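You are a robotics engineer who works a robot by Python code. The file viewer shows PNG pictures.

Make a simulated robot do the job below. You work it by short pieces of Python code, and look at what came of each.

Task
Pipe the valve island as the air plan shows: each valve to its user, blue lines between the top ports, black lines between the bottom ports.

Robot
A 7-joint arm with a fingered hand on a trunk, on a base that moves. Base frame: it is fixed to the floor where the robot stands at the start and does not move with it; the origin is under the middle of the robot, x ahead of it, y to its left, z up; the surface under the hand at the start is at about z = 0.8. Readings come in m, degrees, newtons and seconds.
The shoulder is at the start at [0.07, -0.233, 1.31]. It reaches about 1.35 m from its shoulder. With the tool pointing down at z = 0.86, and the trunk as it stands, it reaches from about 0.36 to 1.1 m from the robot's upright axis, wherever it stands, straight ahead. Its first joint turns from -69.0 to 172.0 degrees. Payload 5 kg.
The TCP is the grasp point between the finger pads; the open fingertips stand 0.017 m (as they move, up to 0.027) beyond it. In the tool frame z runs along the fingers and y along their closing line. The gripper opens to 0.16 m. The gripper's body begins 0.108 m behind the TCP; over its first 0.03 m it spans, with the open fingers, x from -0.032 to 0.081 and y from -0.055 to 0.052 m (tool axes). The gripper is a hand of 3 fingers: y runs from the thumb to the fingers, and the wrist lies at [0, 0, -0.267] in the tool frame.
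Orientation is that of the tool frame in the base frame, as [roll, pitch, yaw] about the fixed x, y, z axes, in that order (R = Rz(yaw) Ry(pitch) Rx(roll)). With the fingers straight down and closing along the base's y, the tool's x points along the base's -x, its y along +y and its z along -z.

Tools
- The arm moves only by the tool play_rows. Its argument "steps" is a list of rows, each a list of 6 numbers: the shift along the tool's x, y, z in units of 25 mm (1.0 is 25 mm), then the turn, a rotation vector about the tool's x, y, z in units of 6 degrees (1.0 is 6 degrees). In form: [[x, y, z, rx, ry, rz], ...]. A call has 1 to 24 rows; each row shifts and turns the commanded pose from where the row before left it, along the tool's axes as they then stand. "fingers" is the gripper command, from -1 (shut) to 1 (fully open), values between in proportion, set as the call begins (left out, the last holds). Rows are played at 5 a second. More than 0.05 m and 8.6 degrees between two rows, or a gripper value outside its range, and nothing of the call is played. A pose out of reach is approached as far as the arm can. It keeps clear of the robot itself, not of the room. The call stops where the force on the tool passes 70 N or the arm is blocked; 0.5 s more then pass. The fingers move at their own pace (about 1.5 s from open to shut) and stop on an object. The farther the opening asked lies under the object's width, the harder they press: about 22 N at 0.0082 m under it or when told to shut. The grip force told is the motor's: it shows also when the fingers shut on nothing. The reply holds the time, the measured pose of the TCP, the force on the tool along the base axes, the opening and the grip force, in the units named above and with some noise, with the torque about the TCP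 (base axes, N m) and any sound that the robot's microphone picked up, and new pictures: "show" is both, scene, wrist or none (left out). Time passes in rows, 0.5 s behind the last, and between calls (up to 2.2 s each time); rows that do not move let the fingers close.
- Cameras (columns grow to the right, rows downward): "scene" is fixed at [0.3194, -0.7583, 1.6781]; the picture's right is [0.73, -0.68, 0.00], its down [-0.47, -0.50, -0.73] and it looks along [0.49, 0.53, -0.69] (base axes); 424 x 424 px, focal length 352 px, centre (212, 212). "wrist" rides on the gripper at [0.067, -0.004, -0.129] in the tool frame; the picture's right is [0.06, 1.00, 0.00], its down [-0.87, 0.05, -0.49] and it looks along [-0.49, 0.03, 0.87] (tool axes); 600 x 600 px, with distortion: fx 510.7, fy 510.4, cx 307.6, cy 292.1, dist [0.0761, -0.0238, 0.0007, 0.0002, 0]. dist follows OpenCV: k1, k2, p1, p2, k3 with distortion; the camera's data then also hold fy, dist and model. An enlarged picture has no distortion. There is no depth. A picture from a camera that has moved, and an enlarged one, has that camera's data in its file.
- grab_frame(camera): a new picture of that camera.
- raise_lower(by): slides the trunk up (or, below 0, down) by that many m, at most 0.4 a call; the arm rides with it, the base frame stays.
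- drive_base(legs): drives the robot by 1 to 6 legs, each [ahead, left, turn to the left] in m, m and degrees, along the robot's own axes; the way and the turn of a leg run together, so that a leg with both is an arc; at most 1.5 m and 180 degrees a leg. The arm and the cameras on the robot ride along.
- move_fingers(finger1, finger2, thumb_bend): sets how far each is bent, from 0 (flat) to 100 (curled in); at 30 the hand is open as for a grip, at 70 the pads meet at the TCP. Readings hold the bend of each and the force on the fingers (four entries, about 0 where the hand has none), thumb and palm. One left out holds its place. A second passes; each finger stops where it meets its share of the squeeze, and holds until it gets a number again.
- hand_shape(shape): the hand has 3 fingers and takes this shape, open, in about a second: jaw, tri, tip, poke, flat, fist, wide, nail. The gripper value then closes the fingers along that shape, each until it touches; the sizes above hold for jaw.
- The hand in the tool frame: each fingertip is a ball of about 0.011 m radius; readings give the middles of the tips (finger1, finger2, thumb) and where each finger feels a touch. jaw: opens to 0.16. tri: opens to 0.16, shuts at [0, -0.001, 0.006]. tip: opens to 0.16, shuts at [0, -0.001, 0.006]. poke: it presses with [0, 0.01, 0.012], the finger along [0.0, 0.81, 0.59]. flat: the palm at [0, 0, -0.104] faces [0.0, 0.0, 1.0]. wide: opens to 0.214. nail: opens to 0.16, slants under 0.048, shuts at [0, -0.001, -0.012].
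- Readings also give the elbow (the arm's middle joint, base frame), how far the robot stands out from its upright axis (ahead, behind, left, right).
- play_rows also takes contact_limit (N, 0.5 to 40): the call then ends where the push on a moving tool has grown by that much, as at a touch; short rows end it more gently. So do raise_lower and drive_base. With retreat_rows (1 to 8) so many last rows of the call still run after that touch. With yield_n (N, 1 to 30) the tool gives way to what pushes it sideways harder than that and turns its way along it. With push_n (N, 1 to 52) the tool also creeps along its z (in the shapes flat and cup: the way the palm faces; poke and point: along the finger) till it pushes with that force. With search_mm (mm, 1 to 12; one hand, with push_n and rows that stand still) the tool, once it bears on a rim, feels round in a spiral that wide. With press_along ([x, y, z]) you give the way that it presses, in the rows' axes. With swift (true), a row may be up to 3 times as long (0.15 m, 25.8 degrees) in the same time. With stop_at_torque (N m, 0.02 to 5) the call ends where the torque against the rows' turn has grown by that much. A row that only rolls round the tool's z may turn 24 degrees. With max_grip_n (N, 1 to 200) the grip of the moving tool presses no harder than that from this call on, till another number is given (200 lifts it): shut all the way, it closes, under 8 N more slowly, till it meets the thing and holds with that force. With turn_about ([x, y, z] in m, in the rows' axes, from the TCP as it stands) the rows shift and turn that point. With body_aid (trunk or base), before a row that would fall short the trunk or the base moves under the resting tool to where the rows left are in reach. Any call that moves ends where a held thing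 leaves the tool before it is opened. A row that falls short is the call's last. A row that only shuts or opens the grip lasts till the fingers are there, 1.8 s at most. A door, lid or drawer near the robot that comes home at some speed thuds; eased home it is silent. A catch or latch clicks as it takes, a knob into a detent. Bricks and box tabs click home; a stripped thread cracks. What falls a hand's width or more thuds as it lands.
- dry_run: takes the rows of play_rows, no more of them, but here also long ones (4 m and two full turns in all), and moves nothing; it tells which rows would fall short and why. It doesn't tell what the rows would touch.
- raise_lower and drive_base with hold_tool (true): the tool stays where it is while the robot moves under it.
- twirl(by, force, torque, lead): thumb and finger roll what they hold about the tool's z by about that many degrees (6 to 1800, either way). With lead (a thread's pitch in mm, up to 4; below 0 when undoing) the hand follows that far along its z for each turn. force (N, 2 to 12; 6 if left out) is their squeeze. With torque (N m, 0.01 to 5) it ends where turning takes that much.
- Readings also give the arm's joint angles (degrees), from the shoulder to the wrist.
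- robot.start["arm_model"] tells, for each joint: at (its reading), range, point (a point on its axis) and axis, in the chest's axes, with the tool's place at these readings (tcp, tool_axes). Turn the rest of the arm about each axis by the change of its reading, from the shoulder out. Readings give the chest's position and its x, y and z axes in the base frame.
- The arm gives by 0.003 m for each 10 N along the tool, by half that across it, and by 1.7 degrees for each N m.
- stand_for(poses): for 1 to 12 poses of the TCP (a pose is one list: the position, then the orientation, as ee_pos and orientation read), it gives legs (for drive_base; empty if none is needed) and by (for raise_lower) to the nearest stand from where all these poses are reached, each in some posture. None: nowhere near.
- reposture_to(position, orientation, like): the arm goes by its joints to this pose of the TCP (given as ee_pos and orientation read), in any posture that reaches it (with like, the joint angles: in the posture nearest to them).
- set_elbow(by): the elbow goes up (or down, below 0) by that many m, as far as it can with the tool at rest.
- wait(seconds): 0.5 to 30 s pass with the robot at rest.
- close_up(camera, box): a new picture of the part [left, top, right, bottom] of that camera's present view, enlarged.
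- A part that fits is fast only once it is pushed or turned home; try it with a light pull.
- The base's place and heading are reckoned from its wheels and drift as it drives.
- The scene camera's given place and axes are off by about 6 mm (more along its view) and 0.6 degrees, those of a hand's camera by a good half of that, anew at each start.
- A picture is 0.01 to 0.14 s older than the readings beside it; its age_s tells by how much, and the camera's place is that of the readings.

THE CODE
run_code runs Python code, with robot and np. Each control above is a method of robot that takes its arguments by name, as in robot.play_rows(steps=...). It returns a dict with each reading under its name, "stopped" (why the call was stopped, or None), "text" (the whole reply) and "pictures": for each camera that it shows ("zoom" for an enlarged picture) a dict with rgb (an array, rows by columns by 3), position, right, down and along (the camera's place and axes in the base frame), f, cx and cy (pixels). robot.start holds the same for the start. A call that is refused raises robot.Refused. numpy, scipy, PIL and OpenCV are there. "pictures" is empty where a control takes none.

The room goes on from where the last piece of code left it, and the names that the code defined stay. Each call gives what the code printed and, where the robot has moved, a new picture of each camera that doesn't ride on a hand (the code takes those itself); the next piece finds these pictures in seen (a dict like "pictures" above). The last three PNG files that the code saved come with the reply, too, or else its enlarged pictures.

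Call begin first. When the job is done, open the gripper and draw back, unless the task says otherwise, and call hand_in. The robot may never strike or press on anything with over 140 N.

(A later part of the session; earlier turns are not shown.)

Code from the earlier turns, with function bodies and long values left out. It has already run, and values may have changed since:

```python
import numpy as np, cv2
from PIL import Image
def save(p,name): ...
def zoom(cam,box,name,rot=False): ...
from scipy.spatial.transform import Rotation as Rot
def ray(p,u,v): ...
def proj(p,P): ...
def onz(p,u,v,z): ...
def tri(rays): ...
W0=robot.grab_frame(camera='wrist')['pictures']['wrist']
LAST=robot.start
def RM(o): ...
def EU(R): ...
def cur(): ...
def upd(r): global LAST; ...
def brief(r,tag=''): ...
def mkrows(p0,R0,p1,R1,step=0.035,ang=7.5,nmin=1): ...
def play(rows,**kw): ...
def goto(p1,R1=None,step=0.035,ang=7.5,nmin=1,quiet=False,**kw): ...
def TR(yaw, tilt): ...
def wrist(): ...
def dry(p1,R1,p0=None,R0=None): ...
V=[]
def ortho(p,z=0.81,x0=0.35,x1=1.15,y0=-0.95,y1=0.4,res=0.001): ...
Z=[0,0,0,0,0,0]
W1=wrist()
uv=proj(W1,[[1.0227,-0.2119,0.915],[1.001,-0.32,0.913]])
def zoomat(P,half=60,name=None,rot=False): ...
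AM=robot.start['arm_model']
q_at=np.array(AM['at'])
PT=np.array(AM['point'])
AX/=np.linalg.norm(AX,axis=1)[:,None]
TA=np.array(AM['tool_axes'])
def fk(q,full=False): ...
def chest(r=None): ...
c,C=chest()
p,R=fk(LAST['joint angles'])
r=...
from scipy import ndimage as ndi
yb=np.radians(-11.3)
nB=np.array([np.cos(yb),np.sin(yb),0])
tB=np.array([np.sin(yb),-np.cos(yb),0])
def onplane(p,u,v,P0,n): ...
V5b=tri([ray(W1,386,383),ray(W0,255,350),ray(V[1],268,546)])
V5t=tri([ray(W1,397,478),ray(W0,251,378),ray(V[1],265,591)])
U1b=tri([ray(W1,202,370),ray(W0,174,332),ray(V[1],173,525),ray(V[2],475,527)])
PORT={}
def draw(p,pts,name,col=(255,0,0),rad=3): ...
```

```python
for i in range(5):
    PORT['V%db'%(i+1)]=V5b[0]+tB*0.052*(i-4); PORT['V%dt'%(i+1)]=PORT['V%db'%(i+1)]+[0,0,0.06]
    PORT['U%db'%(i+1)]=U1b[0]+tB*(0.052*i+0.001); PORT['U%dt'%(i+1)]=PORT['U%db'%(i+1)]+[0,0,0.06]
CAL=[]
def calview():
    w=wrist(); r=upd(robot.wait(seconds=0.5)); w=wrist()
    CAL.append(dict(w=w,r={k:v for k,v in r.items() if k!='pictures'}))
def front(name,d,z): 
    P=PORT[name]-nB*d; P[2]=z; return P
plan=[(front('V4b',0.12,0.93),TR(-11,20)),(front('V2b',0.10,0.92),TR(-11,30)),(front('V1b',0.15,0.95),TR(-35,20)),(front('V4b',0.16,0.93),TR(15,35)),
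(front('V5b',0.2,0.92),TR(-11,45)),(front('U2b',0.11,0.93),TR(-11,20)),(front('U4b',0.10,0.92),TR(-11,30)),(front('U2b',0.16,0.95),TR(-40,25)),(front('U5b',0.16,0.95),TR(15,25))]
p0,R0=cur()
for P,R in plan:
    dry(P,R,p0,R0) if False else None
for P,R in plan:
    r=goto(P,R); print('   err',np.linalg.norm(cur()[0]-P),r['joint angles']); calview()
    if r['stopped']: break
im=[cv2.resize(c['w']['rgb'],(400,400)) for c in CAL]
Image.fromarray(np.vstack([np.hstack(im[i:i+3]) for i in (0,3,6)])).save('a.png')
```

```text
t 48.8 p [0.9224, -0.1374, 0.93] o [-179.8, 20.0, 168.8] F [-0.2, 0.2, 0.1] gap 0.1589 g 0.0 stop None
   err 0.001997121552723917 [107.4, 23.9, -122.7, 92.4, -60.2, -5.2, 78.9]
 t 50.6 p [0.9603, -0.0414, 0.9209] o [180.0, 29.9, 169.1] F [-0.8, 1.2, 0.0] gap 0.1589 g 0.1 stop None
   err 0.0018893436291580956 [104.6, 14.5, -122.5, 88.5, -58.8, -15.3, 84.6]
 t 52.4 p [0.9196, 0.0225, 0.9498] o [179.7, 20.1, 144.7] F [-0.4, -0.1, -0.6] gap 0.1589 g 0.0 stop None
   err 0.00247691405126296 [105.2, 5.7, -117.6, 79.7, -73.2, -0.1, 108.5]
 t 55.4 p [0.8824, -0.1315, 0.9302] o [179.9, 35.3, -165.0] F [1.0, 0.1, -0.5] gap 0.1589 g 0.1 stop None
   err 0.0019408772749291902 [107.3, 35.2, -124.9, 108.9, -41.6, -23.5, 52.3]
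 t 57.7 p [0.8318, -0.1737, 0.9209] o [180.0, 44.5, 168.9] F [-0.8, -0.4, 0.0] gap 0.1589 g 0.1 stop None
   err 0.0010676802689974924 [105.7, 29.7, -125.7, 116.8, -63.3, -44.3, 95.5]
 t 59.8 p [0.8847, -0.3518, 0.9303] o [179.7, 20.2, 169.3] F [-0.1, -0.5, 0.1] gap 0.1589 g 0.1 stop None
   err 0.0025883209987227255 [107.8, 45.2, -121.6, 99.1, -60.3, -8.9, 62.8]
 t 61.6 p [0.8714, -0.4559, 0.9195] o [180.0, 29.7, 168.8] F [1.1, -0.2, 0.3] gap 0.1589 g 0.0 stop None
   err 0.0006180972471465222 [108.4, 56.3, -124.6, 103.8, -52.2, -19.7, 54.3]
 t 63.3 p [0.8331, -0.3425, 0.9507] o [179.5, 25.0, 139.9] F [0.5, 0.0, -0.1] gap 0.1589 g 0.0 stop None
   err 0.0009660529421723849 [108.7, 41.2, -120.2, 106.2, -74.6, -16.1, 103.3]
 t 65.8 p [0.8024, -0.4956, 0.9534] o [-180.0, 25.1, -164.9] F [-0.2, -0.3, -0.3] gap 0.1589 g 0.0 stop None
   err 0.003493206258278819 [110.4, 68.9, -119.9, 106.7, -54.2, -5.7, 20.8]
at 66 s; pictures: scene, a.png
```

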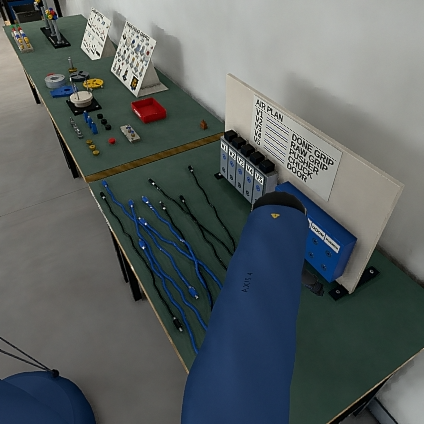

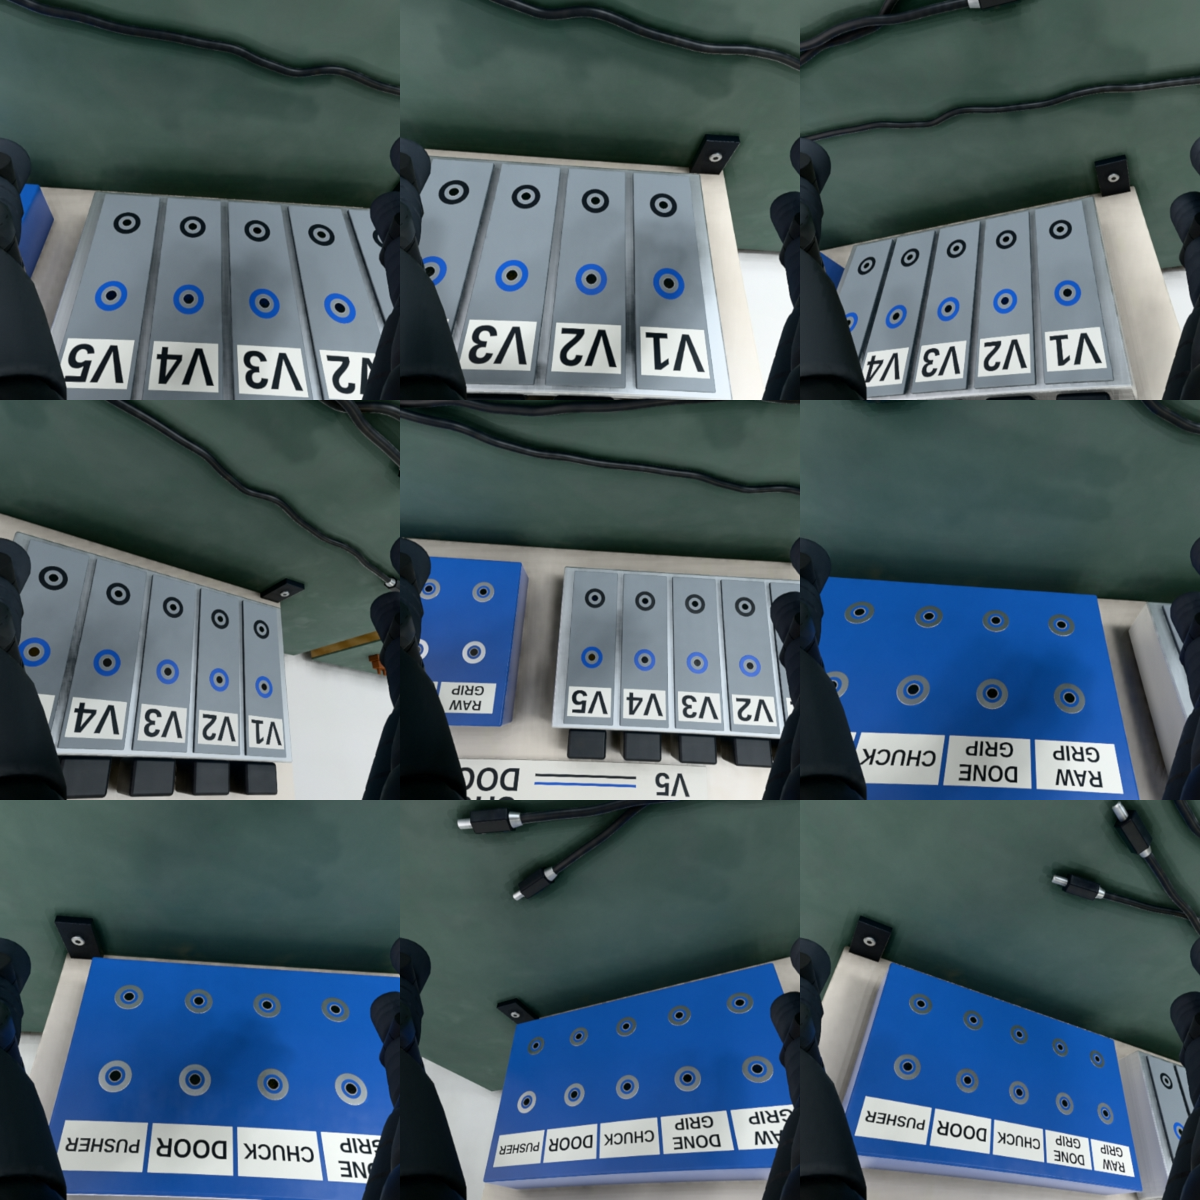

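```python
from scipy.optimize import least_squares
def findhole(p,P,win=0.012):
    u,v=proj(p,P)[0]; dep=(P-p['position'])@p['along']; s=p['f']/dep
    H,Wd=p['rgb'].shape[:2]
    w=int(win*s+0.008*s)
    if not(w<u<Wd-w and w<v<H-w): return None
    u0,v0=int(u)-w,int(v)-w
    g=p['rgb'][v0:v0+2*w,u0:u0+2*w].astype(np.float32).max(2)
    k=4; G=cv2.resize(g,None,fx=k,fy=k,interpolation=cv2.INTER_CUBIC)
    lo=np.percentile(G,1); hi=np.percentile(G,70)
    if hi-lo<40: return None
    lab,n=ndi.label(G<lo+0.42*(hi-lo)); best=None
    for i in range(1,n+1):
        m=lab==i; a=m.sum()/k/k/s/s*1e6
        if not 18<a<75: continue
        ys,xs=np.nonzero(m)
        if ys.min()==0 or xs.min()==0 or ys.max()==G.shape[0]-1 or xs.max()==G.shape[1]-1: continue
        cv=np.cov(xs,ys); fill=m.sum()/(4*np.pi*np.sqrt(np.linalg.det(cv)))
        if fill<0.93: continue
        c=np.array([u0+(xs.mean()+.5)/k-.5,v0+(ys.mean()+.5)/k-.5]); d=np.hypot(*(c-[u,v]))
        if best is None or d<best[0]: best=(d,c,a)
    return best
OBS=[]
for i,c in enumerate(CAL):
    for n,P in PORT.items():
        b=findhole(c['w'],P)
        if b: OBS.append((i,n,b[1]))
print(len(OBS))
def camR(p): return np.array([p['right'],p['down'],p['along']]).T
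# nominal mount
ms=[];mr=[]
for c in CAL:
    Rt=RM(c['r']['orientation']); ms.append(Rt.T@(c['w']['position']-np.array(c['r']['ee_pos']))); mr.append(Rt.T@camR(c['w']))
MT=np.mean(ms,0); MR=Rot.from_matrix(mr).mean().as_matrix(); print(MT,np.std(ms,0),MR)
def fixcam(p,x):
    q=dict(p); R=camR(p); q['position']=p['position']+R@x[:3]; R2=R@Rot.from_rotvec(x[3:6]).as_matrix()
    q['right'],q['down'],q['along']=R2.T; return q
names=list(PORT)
def res(x):
    cams=[fixcam(c['w'],x[:6]) for c in CAL]; P=x[6:].reshape(-1,3)
    return np.concatenate([proj(cams[i],P[names.index(n)])[0]-uv for i,n,uv in OBS]+[x[:3]/0.004*0.3,x[3:6]/0.007*0.3])
x0=np.r_[np.zeros(6),np.array([PORT[n] for n in names]).ravel()]
s=least_squares(res,x0,loss='soft_l1',f_scale=0.5,x_scale=0.001)
e=res(s.x)[:-6].reshape(-1,2); print('rms',np.sqrt((e**2).mean()),np.abs(e).max(), s.x[:3],np.degrees(s.x[3:6]))
for i in range(len(CAL)):
    m=[k for k,o in enumerate(OBS) if o[0]==i]; print(i,len(m),e[m].mean(0),e[m].std(0))
for n,P in zip(names,s.x[6:].reshape(-1,3)): print(n,P,sum(o[1]==n for o in OBS))
```

```text
81
[ 0.0663 -0.0037 -0.1296] [0.0009 0.0012 0.0011] [[ 0.0619 -0.8689 -0.491 ]
 [ 0.9981  0.0538  0.0306]
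 [-0.0002 -0.492   0.8706]]
rms 1.3401307300037928 4.603446717160466 [ 0.0002  0.0106 -0.0068] [ 0.9016 -0.4019  0.0079]
0 8 [-0.773  -0.0171] [0.6863 0.1498]
1 7 [-0.3559 -0.3197] [0.4129 0.2963]
2 9 [0.3171 0.169 ] [0.1746 0.4228]
3 10 [ 0.0141 -0.9304] [0.1751 1.4308]
4 11 [0.611  3.4099] [0.3904 1.1404]
5 7 [0.4003 2.2526] [0.5818 0.529 ]
6 8 [0.6788 0.3306] [0.223  0.2953]
7 10 [-0.6585 -1.4477] [0.4067 1.2016]
8 11 [-0.3603 -0.7985] [0.1816 0.371 ]
V1b [ 1.0661 -0.0135  0.8813] 3
V1t [ 1.0661 -0.0133  0.9412] 3
U1b [ 0.9988 -0.3257  0.8811] 4
U1t [ 0.9994 -0.3254  0.9407] 4
V2b [ 1.0558 -0.0639  0.8811] 5
V2t [ 1.0559 -0.0638  0.941 ] 5
U2b [ 0.9877 -0.3764  0.8817] 5
U2t [ 0.9887 -0.3761  0.9414] 4
V3b [ 1.0448 -0.1145  0.8813] 5
V3t [ 1.0451 -0.1141  0.9411] 5
U3b [ 0.9769 -0.4267  0.8821] 4
U3t [ 0.9775 -0.4264  0.9417] 4
V4b [ 1.0339 -0.1652  0.8814] 5
V4t [ 1.0346 -0.1648  0.9409] 4
U4b [ 0.966  -0.4771  0.8822] 4
U4t [ 0.9666 -0.4769  0.9423] 3
V5b [ 1.0236 -0.2162  0.8808] 5
V5t [ 1.0291 -0.2171  0.9386] 3
U5b [ 0.9552 -0.5276  0.8826] 3
U5t [ 0.9556 -0.5273  0.9424] 3
at 66 s; pictures: none, as the robot has not moved
```

```python
for c,m,r_ in zip(CAL,ms,mr):
    r=c['r']; cc,C=chest(r); p,R=fk(r['joint angles'])
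    print(m*1000, np.degrees(Rot.from_matrix(MR.T@r_).as_rotvec()), (cc+C@p-np.array(r['ee_pos']))*1000, r['chest position'], r['robot x, y, heading'])
# free pose for each view against a regular grid
def grid(g):
    yb=g[0]; n=np.array([np.cos(yb),np.sin(yb),0]); t=np.array([np.sin(yb),-np.cos(yb),0]); D={}
    for i in range(5):
        for k,dz in (('b',0),('t',g[7])):
            D['V%d%s'%(i+1,k)]=g[1:4]+t*g[6]*(i-4)+[0,0,dz]
            D['U%d%s'%(i+1,k)]=g[1:4]+t*(g[4]+g[6]*i)+n*g[5]+[0,0,dz+g[8]]
    return D
def res2(x):
    D=grid(x[:9]); out=[]
    cams=[fixcam(fixcam(c['w'],x[9:15]),x[15+6*i:21+6*i]) for i,c in enumerate(CAL)]
    out=[(proj(cams[i],D[n])[0]-uv)/0.25 for i,n,uv in OBS]
    out+=[x[9:12]/0.003,x[12:15]/0.006]
    y=x[15:].reshape(-1,6); out+=[y[:,:3].ravel()/0.001,y[:,3:].ravel()/0.003]
    return np.concatenate(out)
x0=np.r_[np.radians(-12),1.025,-0.215,0.875,0.112,0,0.052,0.06,0,np.zeros(6+6*len(CAL))]
s=least_squares(res2,x0,loss='soft_l1',x_scale=0.001)
e=res2(s.x)[:2*len(OBS)]*0.25; print(np.sqrt((e**2).mean()),np.abs(e).max()); print(np.degrees(s.x[0]),s.x[1:9]); print(s.x[9:12]*1000,np.degrees(s.x[12:15]))
for y in s.x[15:].reshape(-1,6): print(y[:3]*1000,np.degrees(y[3:]))
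```

```text
[  66.2435   -3.4925 -129.2365] [0.0279 0.0398 0.077 ] [-2.2905  1.8485  4.634 ] [0.0071, -0.0041, 1.3088] [0.0029, 0.0009, 0.2]
[  67.7281   -3.4036 -129.6079] [-0.0109 -0.0181 -0.0496] [-5.6739  4.2296  2.828 ] [0.0061, -0.0034, 1.3126] [0.0029, 0.0009, 0.2]
[  65.0948   -3.6662 -129.8945] [ 0.002  -0.0118  0.05  ] [-3.0925  3.311   4.6454] [0.0074, -0.0019, 1.3079] [0.0029, 0.0009, 0.2]
[  66.4265   -3.813  -129.501 ] [-0.0588 -0.1175 -0.0052] [-4.4889  2.9992  2.9666] [0.0052, -0.005, 1.3097] [0.0029, 0.0009, 0.2]
[  66.399    -3.3226 -127.7807] [ 0.0593  0.0432 -0.0952] [-2.2855  3.8612  4.0195] [0.007, -0.0039, 1.3097] [0.0029, 0.0009, 0.2]
[  67.4734   -5.4419 -128.6935] [0.1629 0.0312 0.0198] [-4.8217  2.2518  5.3613] [0.0059, -0.0053, 1.3099] [0.0029, 0.0009, 0.2]
[  66.9299   -5.3771 -129.8288] [0.0278 0.1071 0.0015] [-5.0208  1.7714  4.6087] [0.0047, -0.0067, 1.3076] [0.0029, 0.0009, 0.2]
[  65.783    -1.083  -131.8634] [-0.0715 -0.1107 -0.1   ] [-2.6932  4.075   6.3572] [0.0063, -0.0054, 1.3075] [0.0029, 0.0009, 0.2]
[  64.7091   -3.3992 -130.2479] [-0.1386  0.0368  0.1017] [-3.1823  5.1302  5.6955] [0.0044, -0.0068, 1.3097] [0.0029, 0.0009, 0.2]
0.033237128301831426 0.08425841406011614
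-12.285915287100789 [ 1.023  -0.2165  0.8737  0.1118  0.0001  0.0519  0.0599  0.    ]
[-1.1126  0.5508 -3.1409] [ 0.1653 -0.1805  0.1716]
[-0.4717  0.4047  0.2629] [-0.0696 -0.0815 -0.0763]
[-0.0704  0.2752  0.2323] [-0.051   0.0256  0.0604]
[ 0.2187 -0.0262 -0.5865] [-0.04    0.05   -0.0078]
[-0.3279 -0.4451 -0.1019] [ 0.1048  0.0062 -0.0036]
[ 0.0616  0.4926 -0.9704] [-0.061   0.018   0.0452]
[ 0.5099  1.1589 -0.4318] [-0.1245  0.0476  0.0272]
[ 0.3541 -0.2173  0.0499] [ 0.0303 -0.0147  0.0591]
[-0.2396 -0.8819  0.6387] [ 0.1137 -0.0308  0.0145]
[-0.1398 -0.537   0.4244] [ 0.2133 -0.0697 -0.088 ]
at 66 s; pictures: none, as the robot has not moved
```

```python
G=s.x[:9].copy(); G[4]=0.112; G[5]=0; G[6]=0.052; G[7]=0.06; G[8]=0
CX=s.x[9:15].copy()
PORT=grid(G); YB=np.degrees(G[0]); nB=np.array([np.cos(G[0]),np.sin(G[0]),0]); tB=np.array([np.sin(G[0]),-np.cos(G[0]),0])
goto([0.8,-0.3,0.98],TR(-12,10))
def dry2(ways,p0=None,R0=None):
    if p0 is None: p0,R0=cur()
    rows=[]
    for p1,R1 in ways:
        p1=np.array(p1,float); rows+=mkrows(p0,R0,p1,R1,0.12,20); p0,R0=p1,R1
    r=robot.dry_run(steps=rows); print(len(rows),r['text'].split('\n')[0]); return r
for n,P,h in [('K1',(0.785,-0.41),-121),('K2',(0.838,-0.42),-90),('K3',(0.70,-0.55),-107),('K4',(0.6,-0.52),-112),('K5',(0.567,-0.35),-100),('B3',(0.66,-0.3),-98),('B5',(0.5,-0.64),-102),('K1L',(1.03,0.155),65),('B3L',(0.7,0.3),80)]:
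    print(n,end=' '); r=dry2([([*P,0.92],TR(h,10)),([*P,0.82],TR(h,10))])
print(r.keys(), LAST['joint angles'])
```

```text
t 68.0 p [0.8029, -0.2978, 0.9774] o [-179.7, 10.1, 168.1] F [-0.4, -0.1, 0.1] gap 0.1589 g 0.2 stop None
K1 7 every row is in reach
K2 5 every row is in reach
K3 6 every row is in reach
K4 7 every row is in reach
K5 6 every row is in reach
B3 6 every row is in reach
B5 6 would fall short: row 5 (row 5: joint 3, 5 at its end (1 is at the shoulder); short by 0.031 m and 6.0 degrees; another posture of the arm reaches the last pose; with body_aid the robot looks for a place from which the rows are in reach)
K1L 6 every row is in reach
B3L 7 every row is in reach
dict_keys(['stopped', 'text', 'every row is in reach', 'fingertips at the last pose, as now bent (base frame)', 'pictures']) [109.1, 44.4, -115.1, 105.4, -72.5, 0.0, 71.5]
at 68 s; pictures: scene
```

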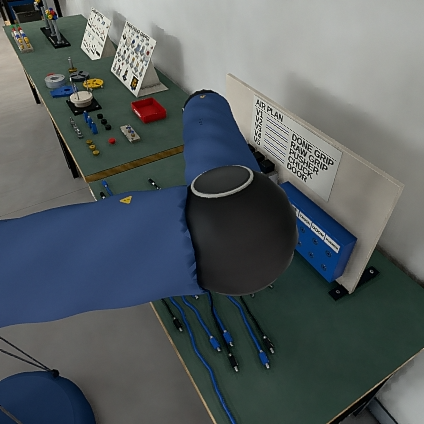

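```python
def wc(): return fixcam(wrist(),CX)
def zc(P,half=60,name=None,w=None):
    w=w or wc(); u,v=proj(w,P)[0]
    u=float(np.clip(u,half,600-half)); v=float(np.clip(v,half,600-half))
    z=robot.close_up(camera='wrist',box=[int(u-half),int(v-half),int(u+half),int(v+half)])['pictures']['zoom']
    if name: save(z,name)
    return fixcam(z,CX)
P=np.array([0.786,-0.408,0.808])
goto([0.80,-0.40,0.87],TR(-30,0)); wa=wc(); za=zc(P,110,'a.png')
goto([0.786,-0.408,0.87],TR(-121,5)); wb=wc(); zb=zc(P,110,'b.png'); save(wb,'c.png'); print(LAST['joint angles'])
```

```text
t 69.6 p [0.7986, -0.399, 0.8731] o [179.8, -0.3, 150.0] F [0.7, -0.6, -0.7] gap 0.1589 g 0.0 stop None
 t 72.5 p [0.7865, -0.4089, 0.8685] o [179.9, 5.4, 58.6] F [0.1, -0.5, 0.4] gap 0.1589 g 0.1 stop None
[102.0, 46.4, -118.5, 93.5, -75.1, 5.4, 167.0]
at 73 s; pictures: scene, a.png, b.png, c.png
```

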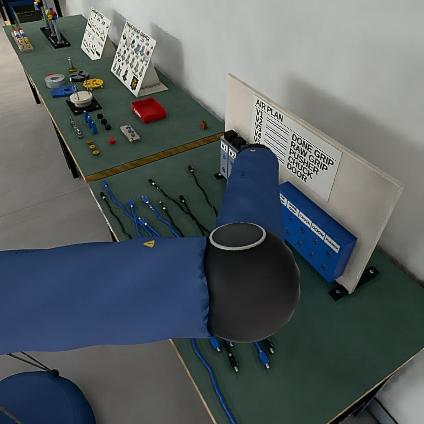

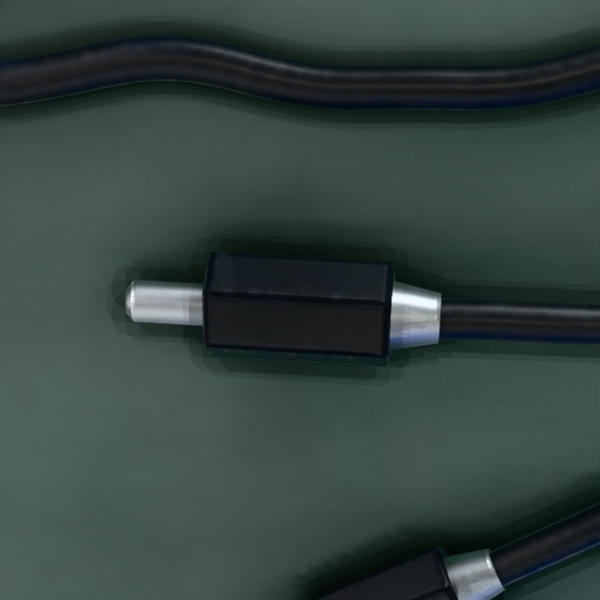

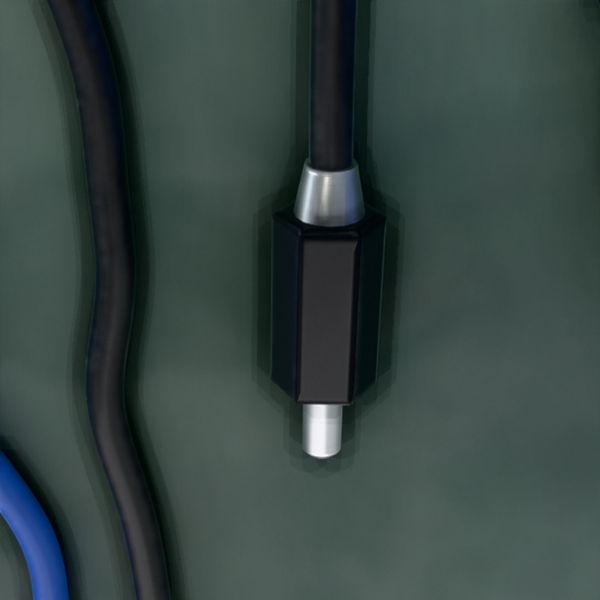

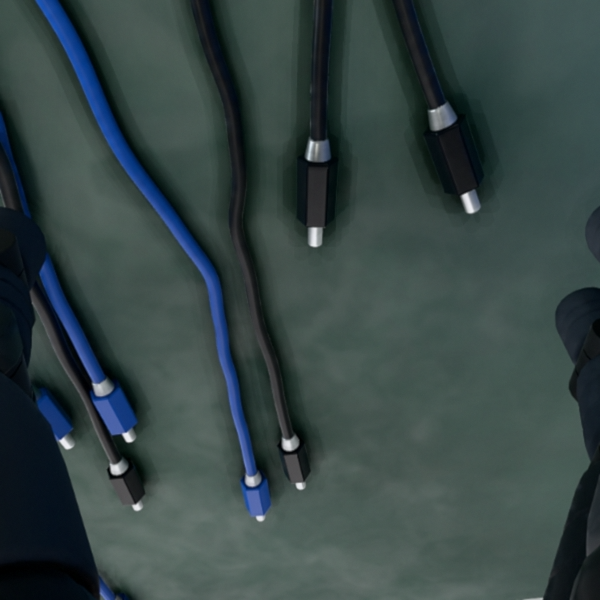

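```python
tip=tri([ray(za,127,301),ray(zb,322,447)]); print('tip',tip)
# top-face corners: in a the lower long face is the top
cs=[tri([ray(za,*a),ray(zb,*b)]) for a,b in [((207,293),(299,402)),((208,345),(352,402)),((386,304),(303,235)),((384,355),(357,236))]]
for c in cs: print(c)
cs=np.array([c[0] for c in cs]); print('len',np.linalg.norm(cs[0]-cs[2]),np.linalg.norm(cs[1]-cs[3]),'face',np.linalg.norm(cs[0]-cs[1]),np.linalg.norm(cs[2]-cs[3]))
zc0=tip[0][2]
print('across corners',np.linalg.norm(onz(zb,272,300,zc0)-onz(zb,382,300,zc0)),'tip dia',np.linalg.norm(onz(zb,304,425,zc0)-onz(zb,342,425,zc0)),'hose',np.linalg.norm(onz(zb,311,130,zc0)-onz(zb,353,130,zc0)))
a=[onz(za,u,v,zc0) for u,v in [(126,301),(204,303),(392,315),(441,318)]]
print([np.linalg.norm(x-a[0]) for x in a],a)
```

```text
tip (array([ 0.7762, -0.4321,  0.8041]), [0.0004262852686153204, 0.0004262852686150563])
(array([ 0.7788, -0.4192,  0.8128]), [0.0008714452374793713, 0.0008714452374794814])
(array([ 0.7855, -0.4229,  0.8125]), [0.0008515407384944323, 0.0008515407384942699])
(array([ 0.7912, -0.3972,  0.8133]), [0.0007412369350459078, 0.0007412369350455845])
(array([ 0.7977, -0.4007,  0.8136]), [0.0006633517970453741, 0.0006633517970451707])
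len 0.025231951215024577 0.025362089472265547 face 0.007726010891667483 0.0073247717162267115
across corners 0.01600226997433511 tip dia 0.005845014308478364 hose 0.0056903233024894655
[np.float64(0.0), np.float64(0.011451077957011663), np.float64(0.03915896207268445), np.float64(0.0464185556864302)] [array([ 0.776 , -0.4318,  0.8041]), array([ 0.7814, -0.4217,  0.8041]), array([ 0.7954, -0.3978,  0.8041]), array([ 0.799 , -0.3915,  0.8041])]
at 73 s; pictures: none, as the robot has not moved
```

```python
def hv(h): return np.array([np.cos(np.radians(h)),np.sin(np.radians(h)),0])
def Rz(a): return Rot.from_euler('z',a,degrees=True).as_matrix()
def gripR(h,tilt=7,psi=8,roll=0):
    # plug frame: heading h; tool leans by tilt about the plug's lateral axis, then is turned by psi about its own axis
    return Rz(h)@Rot.from_euler('x',roll,degrees=True).as_matrix()@Rot.from_euler('y',-tilt,degrees=True).as_matrix()@Rz(psi)@np.diag([-1.,1,-1])
MG=np.array([-0.0075,-0.001,0.0055])
def settle(P,R,n=2,tol=0.0007):
    for i in range(n):
        p,Rc=cur(); 
        if np.linalg.norm(p-P)<tol and np.degrees(Rot.from_matrix(Rc.T@R).magnitude())<0.5: break
        play(mkrows(p,Rc,np.array(P),R)+[Z])
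    return LAST
tipP=np.array([0.7761,-0.432,0.806]); h=-119.7
R=gripR(h); M=tipP-hv(h)*0.029; M[2]=0.83
P=M-R@MG
goto(P+[0,0,0.01],R,fingers=-0.55); play([Z]*4); settle(P,R); brief(LAST); print(P)
save(wc(),'a.png')
r=goto(P-[0,0,0.025],R,step=0.002,contact_limit=3); print(r['text'])
save(wc(),'b.png')
```

```text
t 73.4 p [0.7933, -0.4009, 0.8445] o [-179.1, 6.9, 68.8] F [0.2, 0.0, -0.5] gap 0.1215 g 0.1 stop None
 t 75.6 p [0.7945, -0.4002, 0.835] o [-179.0, 6.9, 68.1] F [-0.1, 1.0, -0.2] gap 0.0353 g 0.2 stop None
[ 0.7945 -0.3997  0.8345]
 t 77.7 p [0.7947, -0.3994, 0.8244] o [-178.9, 6.8, 68.3] F [0.0, -0.2, 1.7] gap 0.0354 g 0.1 stop stopped in row 8: the force on the tool changed by as much as was asked; the commanded pose now lies on the row's line, as far along as the tool got
t: 77.7
ee_pos: [0.7947, -0.3994, 0.8244]
orientation: [-178.9, 6.8, 68.3]
ft_force: [0.0, -0.2, 1.7]
ft_torque: [-0.02, 0.05, -0.01]
finger_gap: 0.0354
grasp_force: 0.1
shape: jaw
bend: [61.0, 61.0, 61.0]
finger forces: [0.0, 0.1, 0.1, 0.1, 0.0, 0.0]
fingertips: [[0.015, 0.0277, 0.0056], [-0.0151, 0.0278, 0.006], [-0.0004, -0.0288, 0.0049]]
joint angles: [98.7, 43.2, -120.2, 90.1, -72.5, 4.4, 157.8]
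elbow: [0.5, -0.5934, 1.3572]
joints allow a turn about the tool's z of: [10.0, -330.0]
trunk travel left (down, up): [-0.7, 0.24]
robot x, y, heading: [0.0029, 0.0009, 0.2]
stands out: [0.88, 0.28, 0.28, 0.7]
chest position: [0.0065, -0.0056, 1.3089]
chest axes: [[1.0, 0.0001, -0.0048], [-0.0001, 1.0, 0.0046], [0.0048, -0.0046, 1.0]]
stopped in row 8: the force on the tool changed by as much as was asked; the commanded pose now lies on the row's line, as far along as the tool got
at 78 s; pictures: scene, a.png, b.png
```

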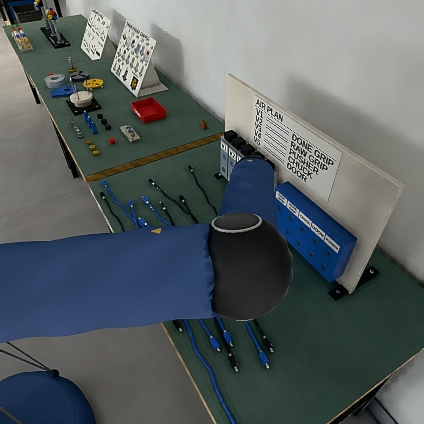

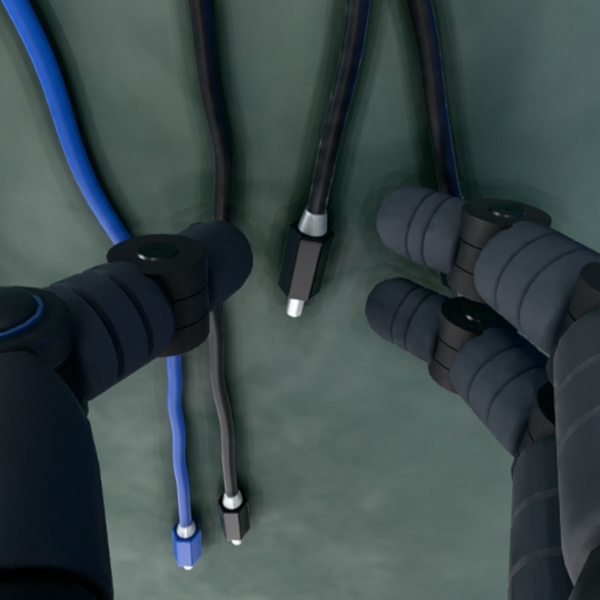

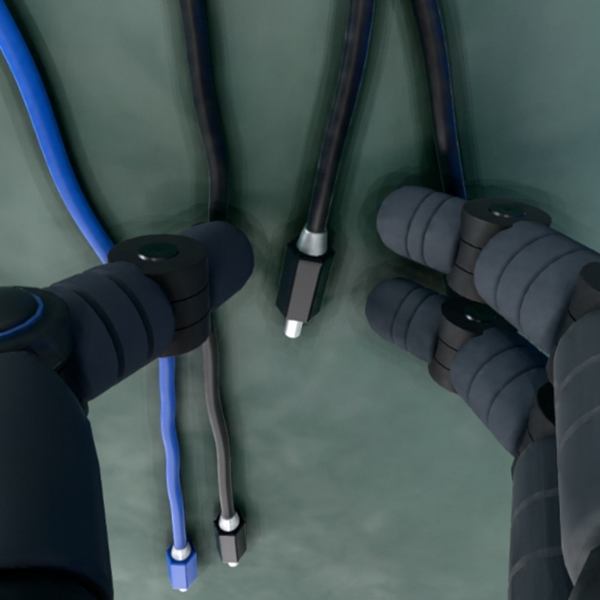

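```python
def shift(d,n=1,still=0,**kw):
    p,R=cur(); row=list(map(float,np.r_[R.T@np.array(d,float)/n/0.025,0,0,0]))
    return play([row]*n+[Z]*still,**kw)
for i in range(9):
    r=shift([0,0,-0.001],still=3)
    print(r['ee_pos'],r.get('mean force'),r['finger forces'],r['fingertips'][0])
    if r['mean force'][2]>3: break
print(r['text']); save(wc(),'b.png')
```

```text
[0.7947, -0.3994, 0.8239] [-0.19, -0.31, 3.47] [0.0, 0.1, 0.0, 0.0, 0.1, 0.0] [0.015, 0.0277, 0.0056]
t: 79.0
ee_pos: [0.7947, -0.3994, 0.8239]
orientation: [-178.9, 6.8, 68.3]
ft_force: [0.2, -0.8, 3.3]
mean force: [-0.19, -0.31, 3.47]
ft_torque: [0.04, 0.14, -0.02]
finger_gap: 0.0365
grasp_force: 0.0
shape: jaw
bend: [61.0, 61.0, 61.0]
finger forces: [0.0, 0.1, 0.0, 0.0, 0.1, 0.0]
fingertips: [[0.015, 0.0277, 0.0056], [-0.0151, 0.0278, 0.006], [-0.0004, -0.0288, 0.0049]]
joint angles: [98.6, 43.1, -120.2, 90.0, -72.4, 4.4, 157.7]
elbow: [0.5013, -0.592, 1.3537]
joints allow a turn about the tool's z of: [10.0, -330.0]
trunk travel left (down, up): [-0.7, 0.24]
robot x, y, heading: [0.0029, 0.0009, 0.2]
stands out: [0.88, 0.28, 0.28, 0.699]
chest position: [0.0062, -0.0055, 1.3089]
chest axes: [[1.0, 0.0, -0.0046], [0.0, 1.0, 0.0045], [0.0046, -0.0045, 1.0]]
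at 79 s; pictures: scene, b.png
```

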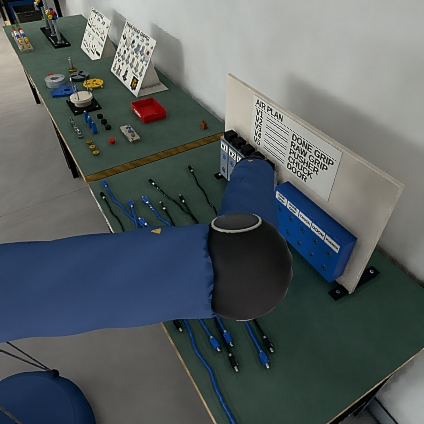

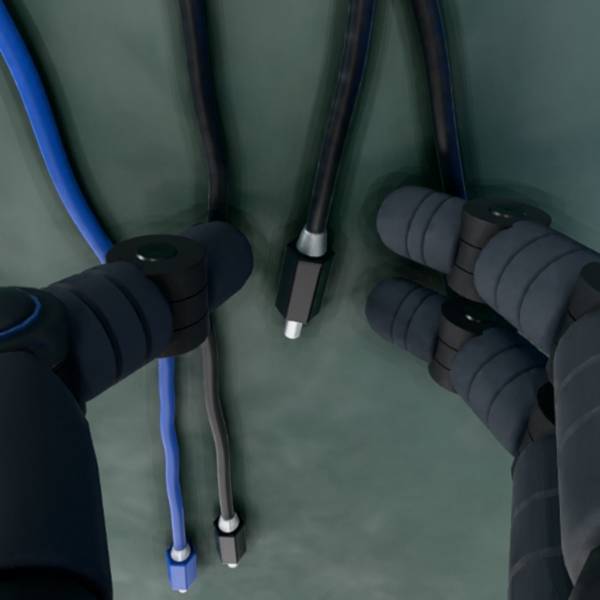

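```python
def fg(g): return g/0.08-1
r=shift([0,0,0.004],still=1); r=play([Z]*4,fingers=fg(0.023)); brief(r)
for i in range(12):
    r=shift([0,0,-0.001],still=3)
    print(r['ee_pos'],r.get('mean force'),r['ft_torque'],r['finger forces'],r['fingertips'][0])
    if r['mean force'][2]>3: break
print(r['text']); save(wc(),'b.png')
```

```text
t 81.2 p [0.7947, -0.3995, 0.8253] o [-178.9, 6.7, 68.2] F [-0.4, -0.5, 0.2] gap 0.0225 g 0.0 stop None
[0.7945, -0.3987, 0.8254] [0.28, 0.04, 0.11] [-0.01, 0.0, 0.05] [0.0, 0.1, 0.0, 0.0, 0.1, 0.1] [0.0151, 0.0221, 0.0057]
[0.7956, -0.3992, 0.8242] [0.07, -0.17, -0.13] [0.03, -0.01, -0.02] [0.0, 0.0, 0.0, 0.0, 0.0, 0.0] [0.0151, 0.0221, 0.0057]
[0.7941, -0.3987, 0.8229] [-0.13, -0.19, -0.18] [0.0, 0.0, 0.0] [0.0, 0.0, 0.0, 0.0, 0.1, 0.0] [0.0151, 0.0221, 0.0057]
[0.7956, -0.3979, 0.8222] [-0.08, -0.11, 0.35] [-0.03, -0.02, -0.02] [0.3, 0.1, 0.1, 0.1, 0.1, 0.1] [0.0151, 0.0221, 0.0057]
[0.7955, -0.3977, 0.8219] [0.11, 0.03, 1.82] [-0.01, -0.05, 0.04] [1.8, 0.1, 0.0, 0.0, 0.0, 0.0] [0.0151, 0.0221, 0.0057]
[0.7952, -0.3989, 0.8203] [0.1, -0.44, 3.95] [0.07, -0.07, 0.01] [4.0, 0.0, 0.0, 0.0, 0.0, 0.0] [0.0153, 0.0211, 0.0066]
t: 86.7
ee_pos: [0.7952, -0.3989, 0.8203]
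orientation: [-179.1, 6.6, 68.2]
ft_force: [0.1, -1.0, 4.5]
mean force: [0.1, -0.44, 3.95]
ft_torque: [0.07, -0.07, 0.01]
finger_gap: 0.0225
grasp_force: 0.0
shape: jaw
bend: [65.0, 64.0, 64.0]
finger forces: [4.0, 0.0, 0.0, 0.0, 0.0, 0.0]
fingertips: [[0.0153, 0.0211, 0.0066], [-0.0154, 0.0223, 0.0061], [0.0003, -0.0226, 0.0042]]
touch: [[0.0214, 0.019, 0.0185], -, -]
joint angles: [98.4, 43.3, -120.0, 90.2, -72.3, 3.9, 157.8]
elbow: [0.4969, -0.597, 1.3558]
joints allow a turn about the tool's z of: [20.0, -330.0]
trunk travel left (down, up): [-0.7, 0.24]
robot x, y, heading: [0.0029, 0.0009, 0.2]
stands out: [0.879, 0.28, 0.28, 0.701]
chest position: [0.0062, -0.0054, 1.3089]
chest axes: [[1.0, 0.0, -0.0045], [0.0, 1.0, 0.0044], [0.0045, -0.0044, 1.0]]
at 87 s; pictures: scene, b.png
```

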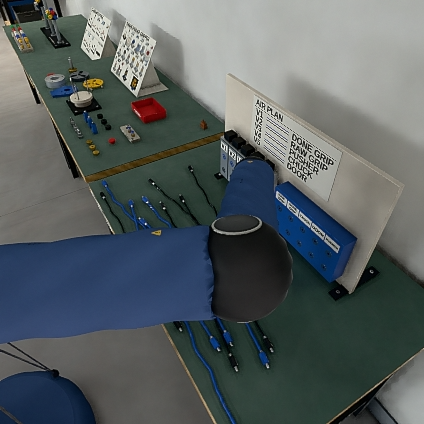

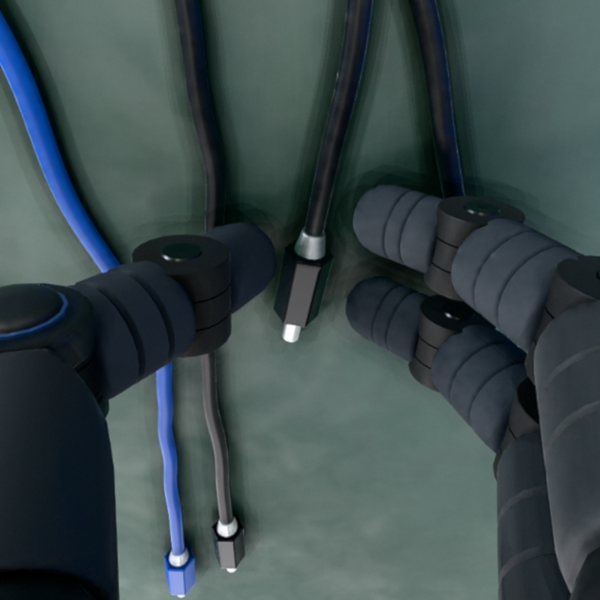

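```python
r=shift([0,0,0.0007],still=1)
r=play([Z]*8,fingers=-1); print(r['text'])
def toolcam(p):
    # the picture's camera, expressed in the tool frame
    q=dict(p); q['position']=MT0+MR@CX[:3]; R2=MR@Rot.from_rotvec(CX[3:6]).as_matrix(); q['right'],q['down'],q['along']=R2.T; return q
MT0=np.array([0.0667,-0.0039,-0.1293])
def zhand(name=None,box=[230,190,400,360]):
    z=robot.close_up(camera='wrist',box=box)['pictures']['zoom']
    if name: save(z,name)
    return z
z=zhand(); zt=toolcam(z); im=z['rgb'].copy()
for t in r['fingertips']:
    u,v=proj(zt,np.array(t))[0]; d=(np.array(t)-zt['position'])@zt['along']
    cv2.circle(im,(int(u),int(v)),int(0.011*zt['f']/d),(255,0,0),1)
Image.fromarray(im).save('a.png')
```

```text
t: 89.8
ee_pos: [0.7953, -0.3976, 0.8227]
orientation: [-179.1, 6.6, 68.2]
ft_force: [1.1, 0.7, 3.8]
mean force: [0.73, -0.26, 3.44]
ft_torque: [-0.03, -0.07, -0.02]
finger_gap: 0.0016
grasp_force: 5.3
shape: jaw
bend: [71.0, 69.0, 69.0]
finger forces: [2.7, 3.1, 0.0, 0.0, 5.1, 0.1]
fingertips: [[0.0145, 0.0065, 0.0067], [-0.0151, 0.0126, 0.0055], [-0.0003, -0.0151, 0.0049]]
touch: [[0.0209, 0.0048, 0.0183], [-0.0155, 0.0054, 0.0104], [0.0, -0.0073, 0.0108]]
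joint angles: [98.4, 43.3, -119.9, 90.1, -72.4, 4.0, 157.8]
elbow: [0.4988, -0.5961, 1.3533]
joints allow a turn about the tool's z of: [20.0, -330.0]
trunk travel left (down, up): [-0.7, 0.24]
robot x, y, heading: [0.0029, 0.0009, 0.2]
stands out: [0.88, 0.28, 0.28, 0.7]
chest position: [0.0062, -0.0054, 1.3089]
chest axes: [[1.0, 0.0, -0.0046], [0.0, 1.0, 0.0044], [0.0046, -0.0044, 1.0]]
at 90 s; pictures: scene, a.png
```

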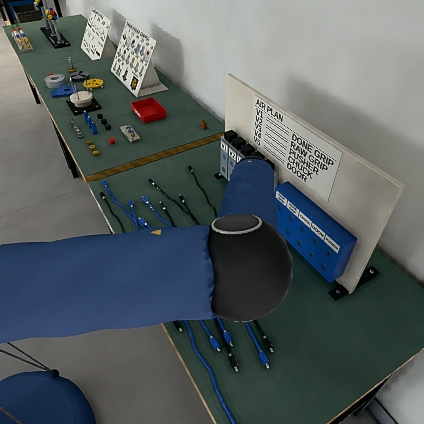

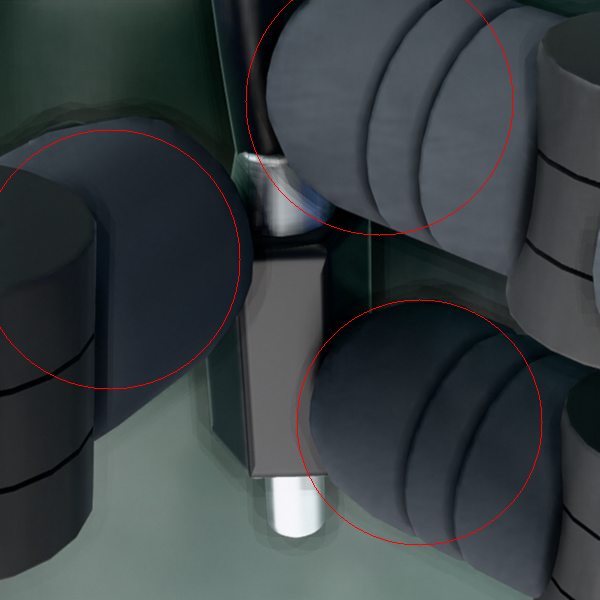

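```python
r=play([Z]*4,fingers=fg(0.026))
r=shift([0,0,0.04],2,1)
r=upd(robot.hand_shape(shape='nail')); r=play([Z]*8,fingers=fg(0.026)); print(r['text'])
w=wc(); save(w,'a.png'); z=zc([0.786,-0.412,0.807],70,'b.png',w)
```

```text
t: 97.7
ee_pos: [0.795, -0.3977, 0.8601]
orientation: [-179.0, 6.7, 68.2]
ft_force: [-0.1, 0.4, -0.1]
mean force: [-0.1, 0.05, 0.06]
ft_torque: [0.0, -0.02, 0.0]
finger_gap: 0.0262
grasp_force: 0.0
shape: nail
bend: [69.0, 69.0, 54.0]
finger forces: [0.0, 0.1, 0.0, 0.0, 0.1, 0.1]
fingertips: [[0.0146, 0.0228, -0.0123], [-0.0149, 0.0243, -0.012], [0.0, -0.0251, -0.0141]]
joint angles: [100.7, 44.0, -118.5, 91.5, -75.4, 5.2, 158.1]
elbow: [0.4925, -0.5987, 1.3732]
joints allow a turn about the tool's z of: [10.0, -330.0]
trunk travel left (down, up): [-0.7, 0.24]
robot x, y, heading: [0.0029, 0.0009, 0.2]
stands out: [0.888, 0.28, 0.28, 0.705]
chest position: [0.0065, -0.0056, 1.3089]
chest axes: [[1.0, 0.0, -0.0048], [0.0, 1.0, 0.0046], [0.0048, -0.0046, 1.0]]
at 98 s; pictures: scene, a.png, b.png
```

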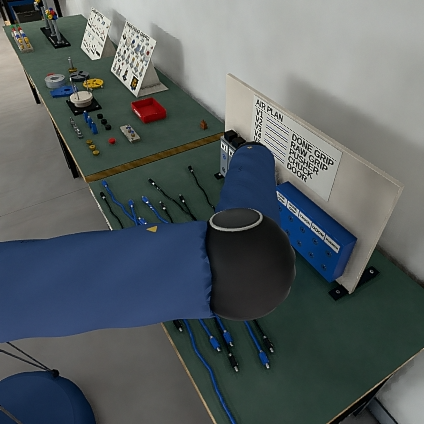

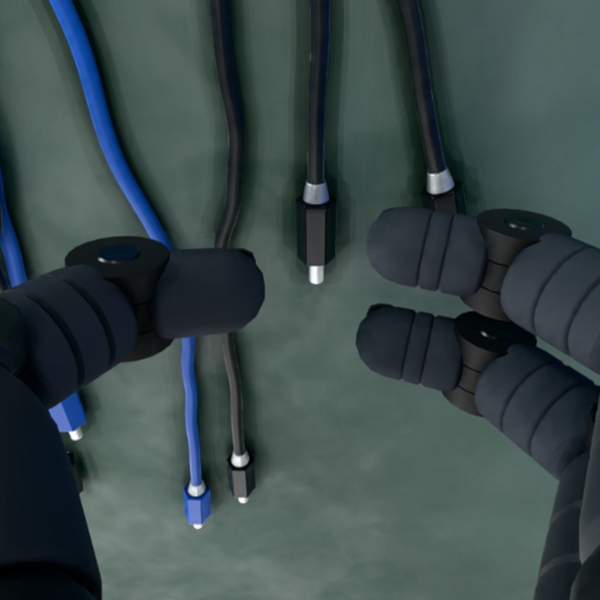

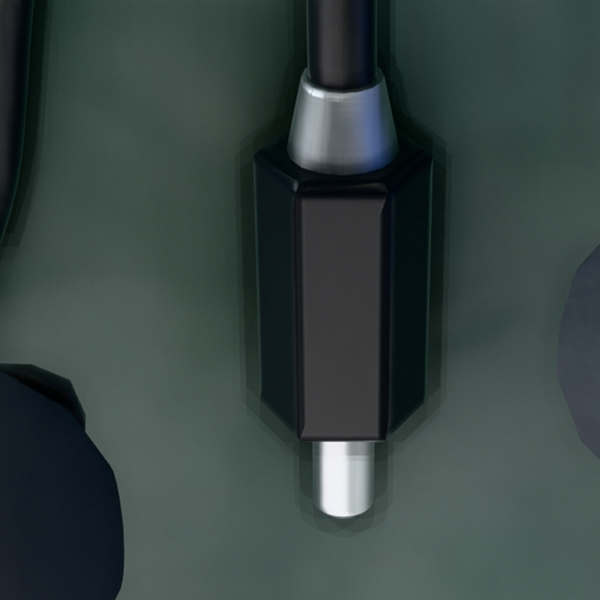

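```python
wt=toolcam(w)
ex=np.array([1.,0,0])
for x in (0.009,0.011,0.013):
    print('nail thumb knuckle',onplane(wt,118,254,ex*x,ex),'f1',onplane(wt,528,221,ex*(x+0.015),ex),'f2',onplane(wt,500,330,ex*(x-0.015),ex))
    print('jaw(0.0225) thumb',onplane(wt,180,251,ex*x,ex),'f1',onplane(wt,482,209,ex*(x+0.015),ex))
print('disc r',np.linalg.norm(onplane(wt,66,256,ex*0.011,ex)-onplane(wt,169,252,ex*0.011,ex))/2)
print(onz(z,343,505,0.807),onz(z,341,180,0.807))
```

```text
nail thumb knuckle [ 0.009  -0.0503 -0.0127] f1 [ 0.024   0.0514 -0.0131] f2 [-0.006   0.0509 -0.0162]
jaw(0.0225) thumb [ 0.009  -0.0356 -0.0089] f1 [ 0.024   0.0423 -0.0059]
nail thumb knuckle [ 0.011  -0.0488 -0.0168] f1 [ 0.026   0.0488 -0.0185] f2 [-0.004   0.0494 -0.0194]
jaw(0.0225) thumb [ 0.011  -0.0345 -0.0131] f1 [ 0.026   0.0401 -0.0117]
nail thumb knuckle [ 0.013  -0.0472 -0.0209] f1 [ 0.028   0.0462 -0.024 ] f2 [-0.002   0.0478 -0.0225]
jaw(0.0225) thumb [ 0.013  -0.0335 -0.0173] f1 [ 0.028   0.038  -0.0174]
disc r 0.011826166330763294
[ 0.7827 -0.435   0.807 ] [ 0.7934 -0.4016  0.807 ]
at 98 s; pictures: none, as the robot has not moved
```

```python
ZP=0.808
def findplug(z,P,h,name=None,zp=None,search=0.03):
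    # P: rough sleeve centre, h: rough heading; returns tip end and heading
    zp=ZP if zp is None else zp
    res_=0.0002; n=int(0.06/res_)
    a=np.arange(-n,n)*res_; A,B=np.meshgrid(a,a,indexing='ij'); f=hv(h); l=hv(h+90)
    X=np.array([P[0],P[1],zp])-A[...,None]*f-B[...,None]*l
    uv=proj(z,X.reshape(-1,3)).astype(np.float32)
    im=cv2.remap(z['rgb'],uv[:,0].reshape(A.shape),uv[:,1].reshape(A.shape),cv2.INTER_LINEAR)
    g=im.astype(np.float32); red=cv2.GaussianBlur(g[...,0],(0,0),1.2); ok=g.sum(2)>0
    bg=np.percentile(red[ok],75); hi=np.percentile(red[ok],99.8)
    m=red>bg+0.35*(hi-bg); m=ndi.binary_closing(m,iterations=4); m=ndi.binary_fill_holes(m)
    lab,k=ndi.label(m); bl=[]
    for i in range(1,k+1):
        mm=lab==i; ar=mm.sum()*res_**2*1e6
        if 12<ar<160: bl.append((X[mm].mean(0),mm,ar))
    best=None
    for t in bl:
        for c in bl:
            d=t[0]-c[0]; L=np.linalg.norm(d)
            if 0.031<L<0.045 and d@f/L>0.5:
                sc=np.linalg.norm(((t[0]+c[0])/2-[P[0],P[1],zp]))+abs(L-0.038)
                if sc<search+0.005 and (best is None or sc<best[0]): best=(sc,t,c)
    out=None
    if best:
        _,t,c=best; d=t[0]-c[0]; d/=np.linalg.norm(d); lat=np.cross([0,0,1],d)
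        def mid(mm):
            y=X[mm]@lat; return (np.percentile(y,2)+np.percentile(y,98))/2
        tc=t[0]+lat*(mid(t[1])-t[0]@lat); cc=c[0]+lat*(mid(c[1])-c[0]@lat); d=(tc-cc)/np.linalg.norm(tc-cc)
        st=np.percentile(X[t[1]]@d,99.5); tipP=tc+d*(st-tc@d)
        out=(tipP,np.degrees(np.arctan2(d[1],d[0])))
        def px(Q): q=np.array([P[0],P[1],zp])-Q; return int(n+q@l/res_),int(n+q@f/res_)
        for s_ in (0,0.012,0.038,0.046):
            Q=tipP-d*s_; cv2.line(im,px(Q-lat*0.008),px(Q+lat*0.008),(255,0,0),1)
        cv2.line(im,px(tipP),px(tipP-d*0.046),(255,0,0),1)
    if name: Image.fromarray(im).save(name)
    return out
print(findplug(zb,[0.786,-0.41],-120,'b.png'))
goto([0.8,-0.38,0.95],gripR(-100,5,5)); 
goto([0.88,-0.1,0.96],gripR(-10,5,5)); goto([0.98,0.14,0.93],gripR(62,5,5)); print(LAST['joint angles'])
goto([1.035,0.165,0.87],gripR(62,5,5))
w=wc(); save(w,'a.png'); z=zc([1.035,0.16,ZP],110,None,w); print(findplug(z,[1.035,0.16],62,'c.png'))
```

```text
(array([ 0.7766, -0.4322,  0.808 ]), np.float64(-116.7508837382284))
 t 98.8 p [0.8016, -0.3827, 0.9484] o [-179.4, 5.4, 85.3] F [0.1, 0.2, -0.2] gap 0.0262 g 0.1 stop None
 t 101.7 p [0.8793, -0.0977, 0.9637] o [-179.9, 4.9, 175.2] F [0.2, -0.3, -0.9] gap 0.0262 g 0.1 stop None
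 t 104.9 p [0.9807, 0.1387, 0.9285] o [-179.1, 5.0, -113.1] F [1.0, -0.6, -0.1] gap 0.0262 g 0.0 stop None
[102.8, -6.0, -127.1, 52.8, -59.3, 31.9, -1.7]
 t 106.6 p [1.0359, 0.1638, 0.8704] o [-179.8, 4.7, -113.2] F [0.7, -0.4, -0.2] gap 0.0262 g 0.0 stop None
(array([1.0471, 0.1731, 0.808 ]), np.float64(66.5024515259933))
at 107 s; pictures: scene, b.png, a.png, c.png
```

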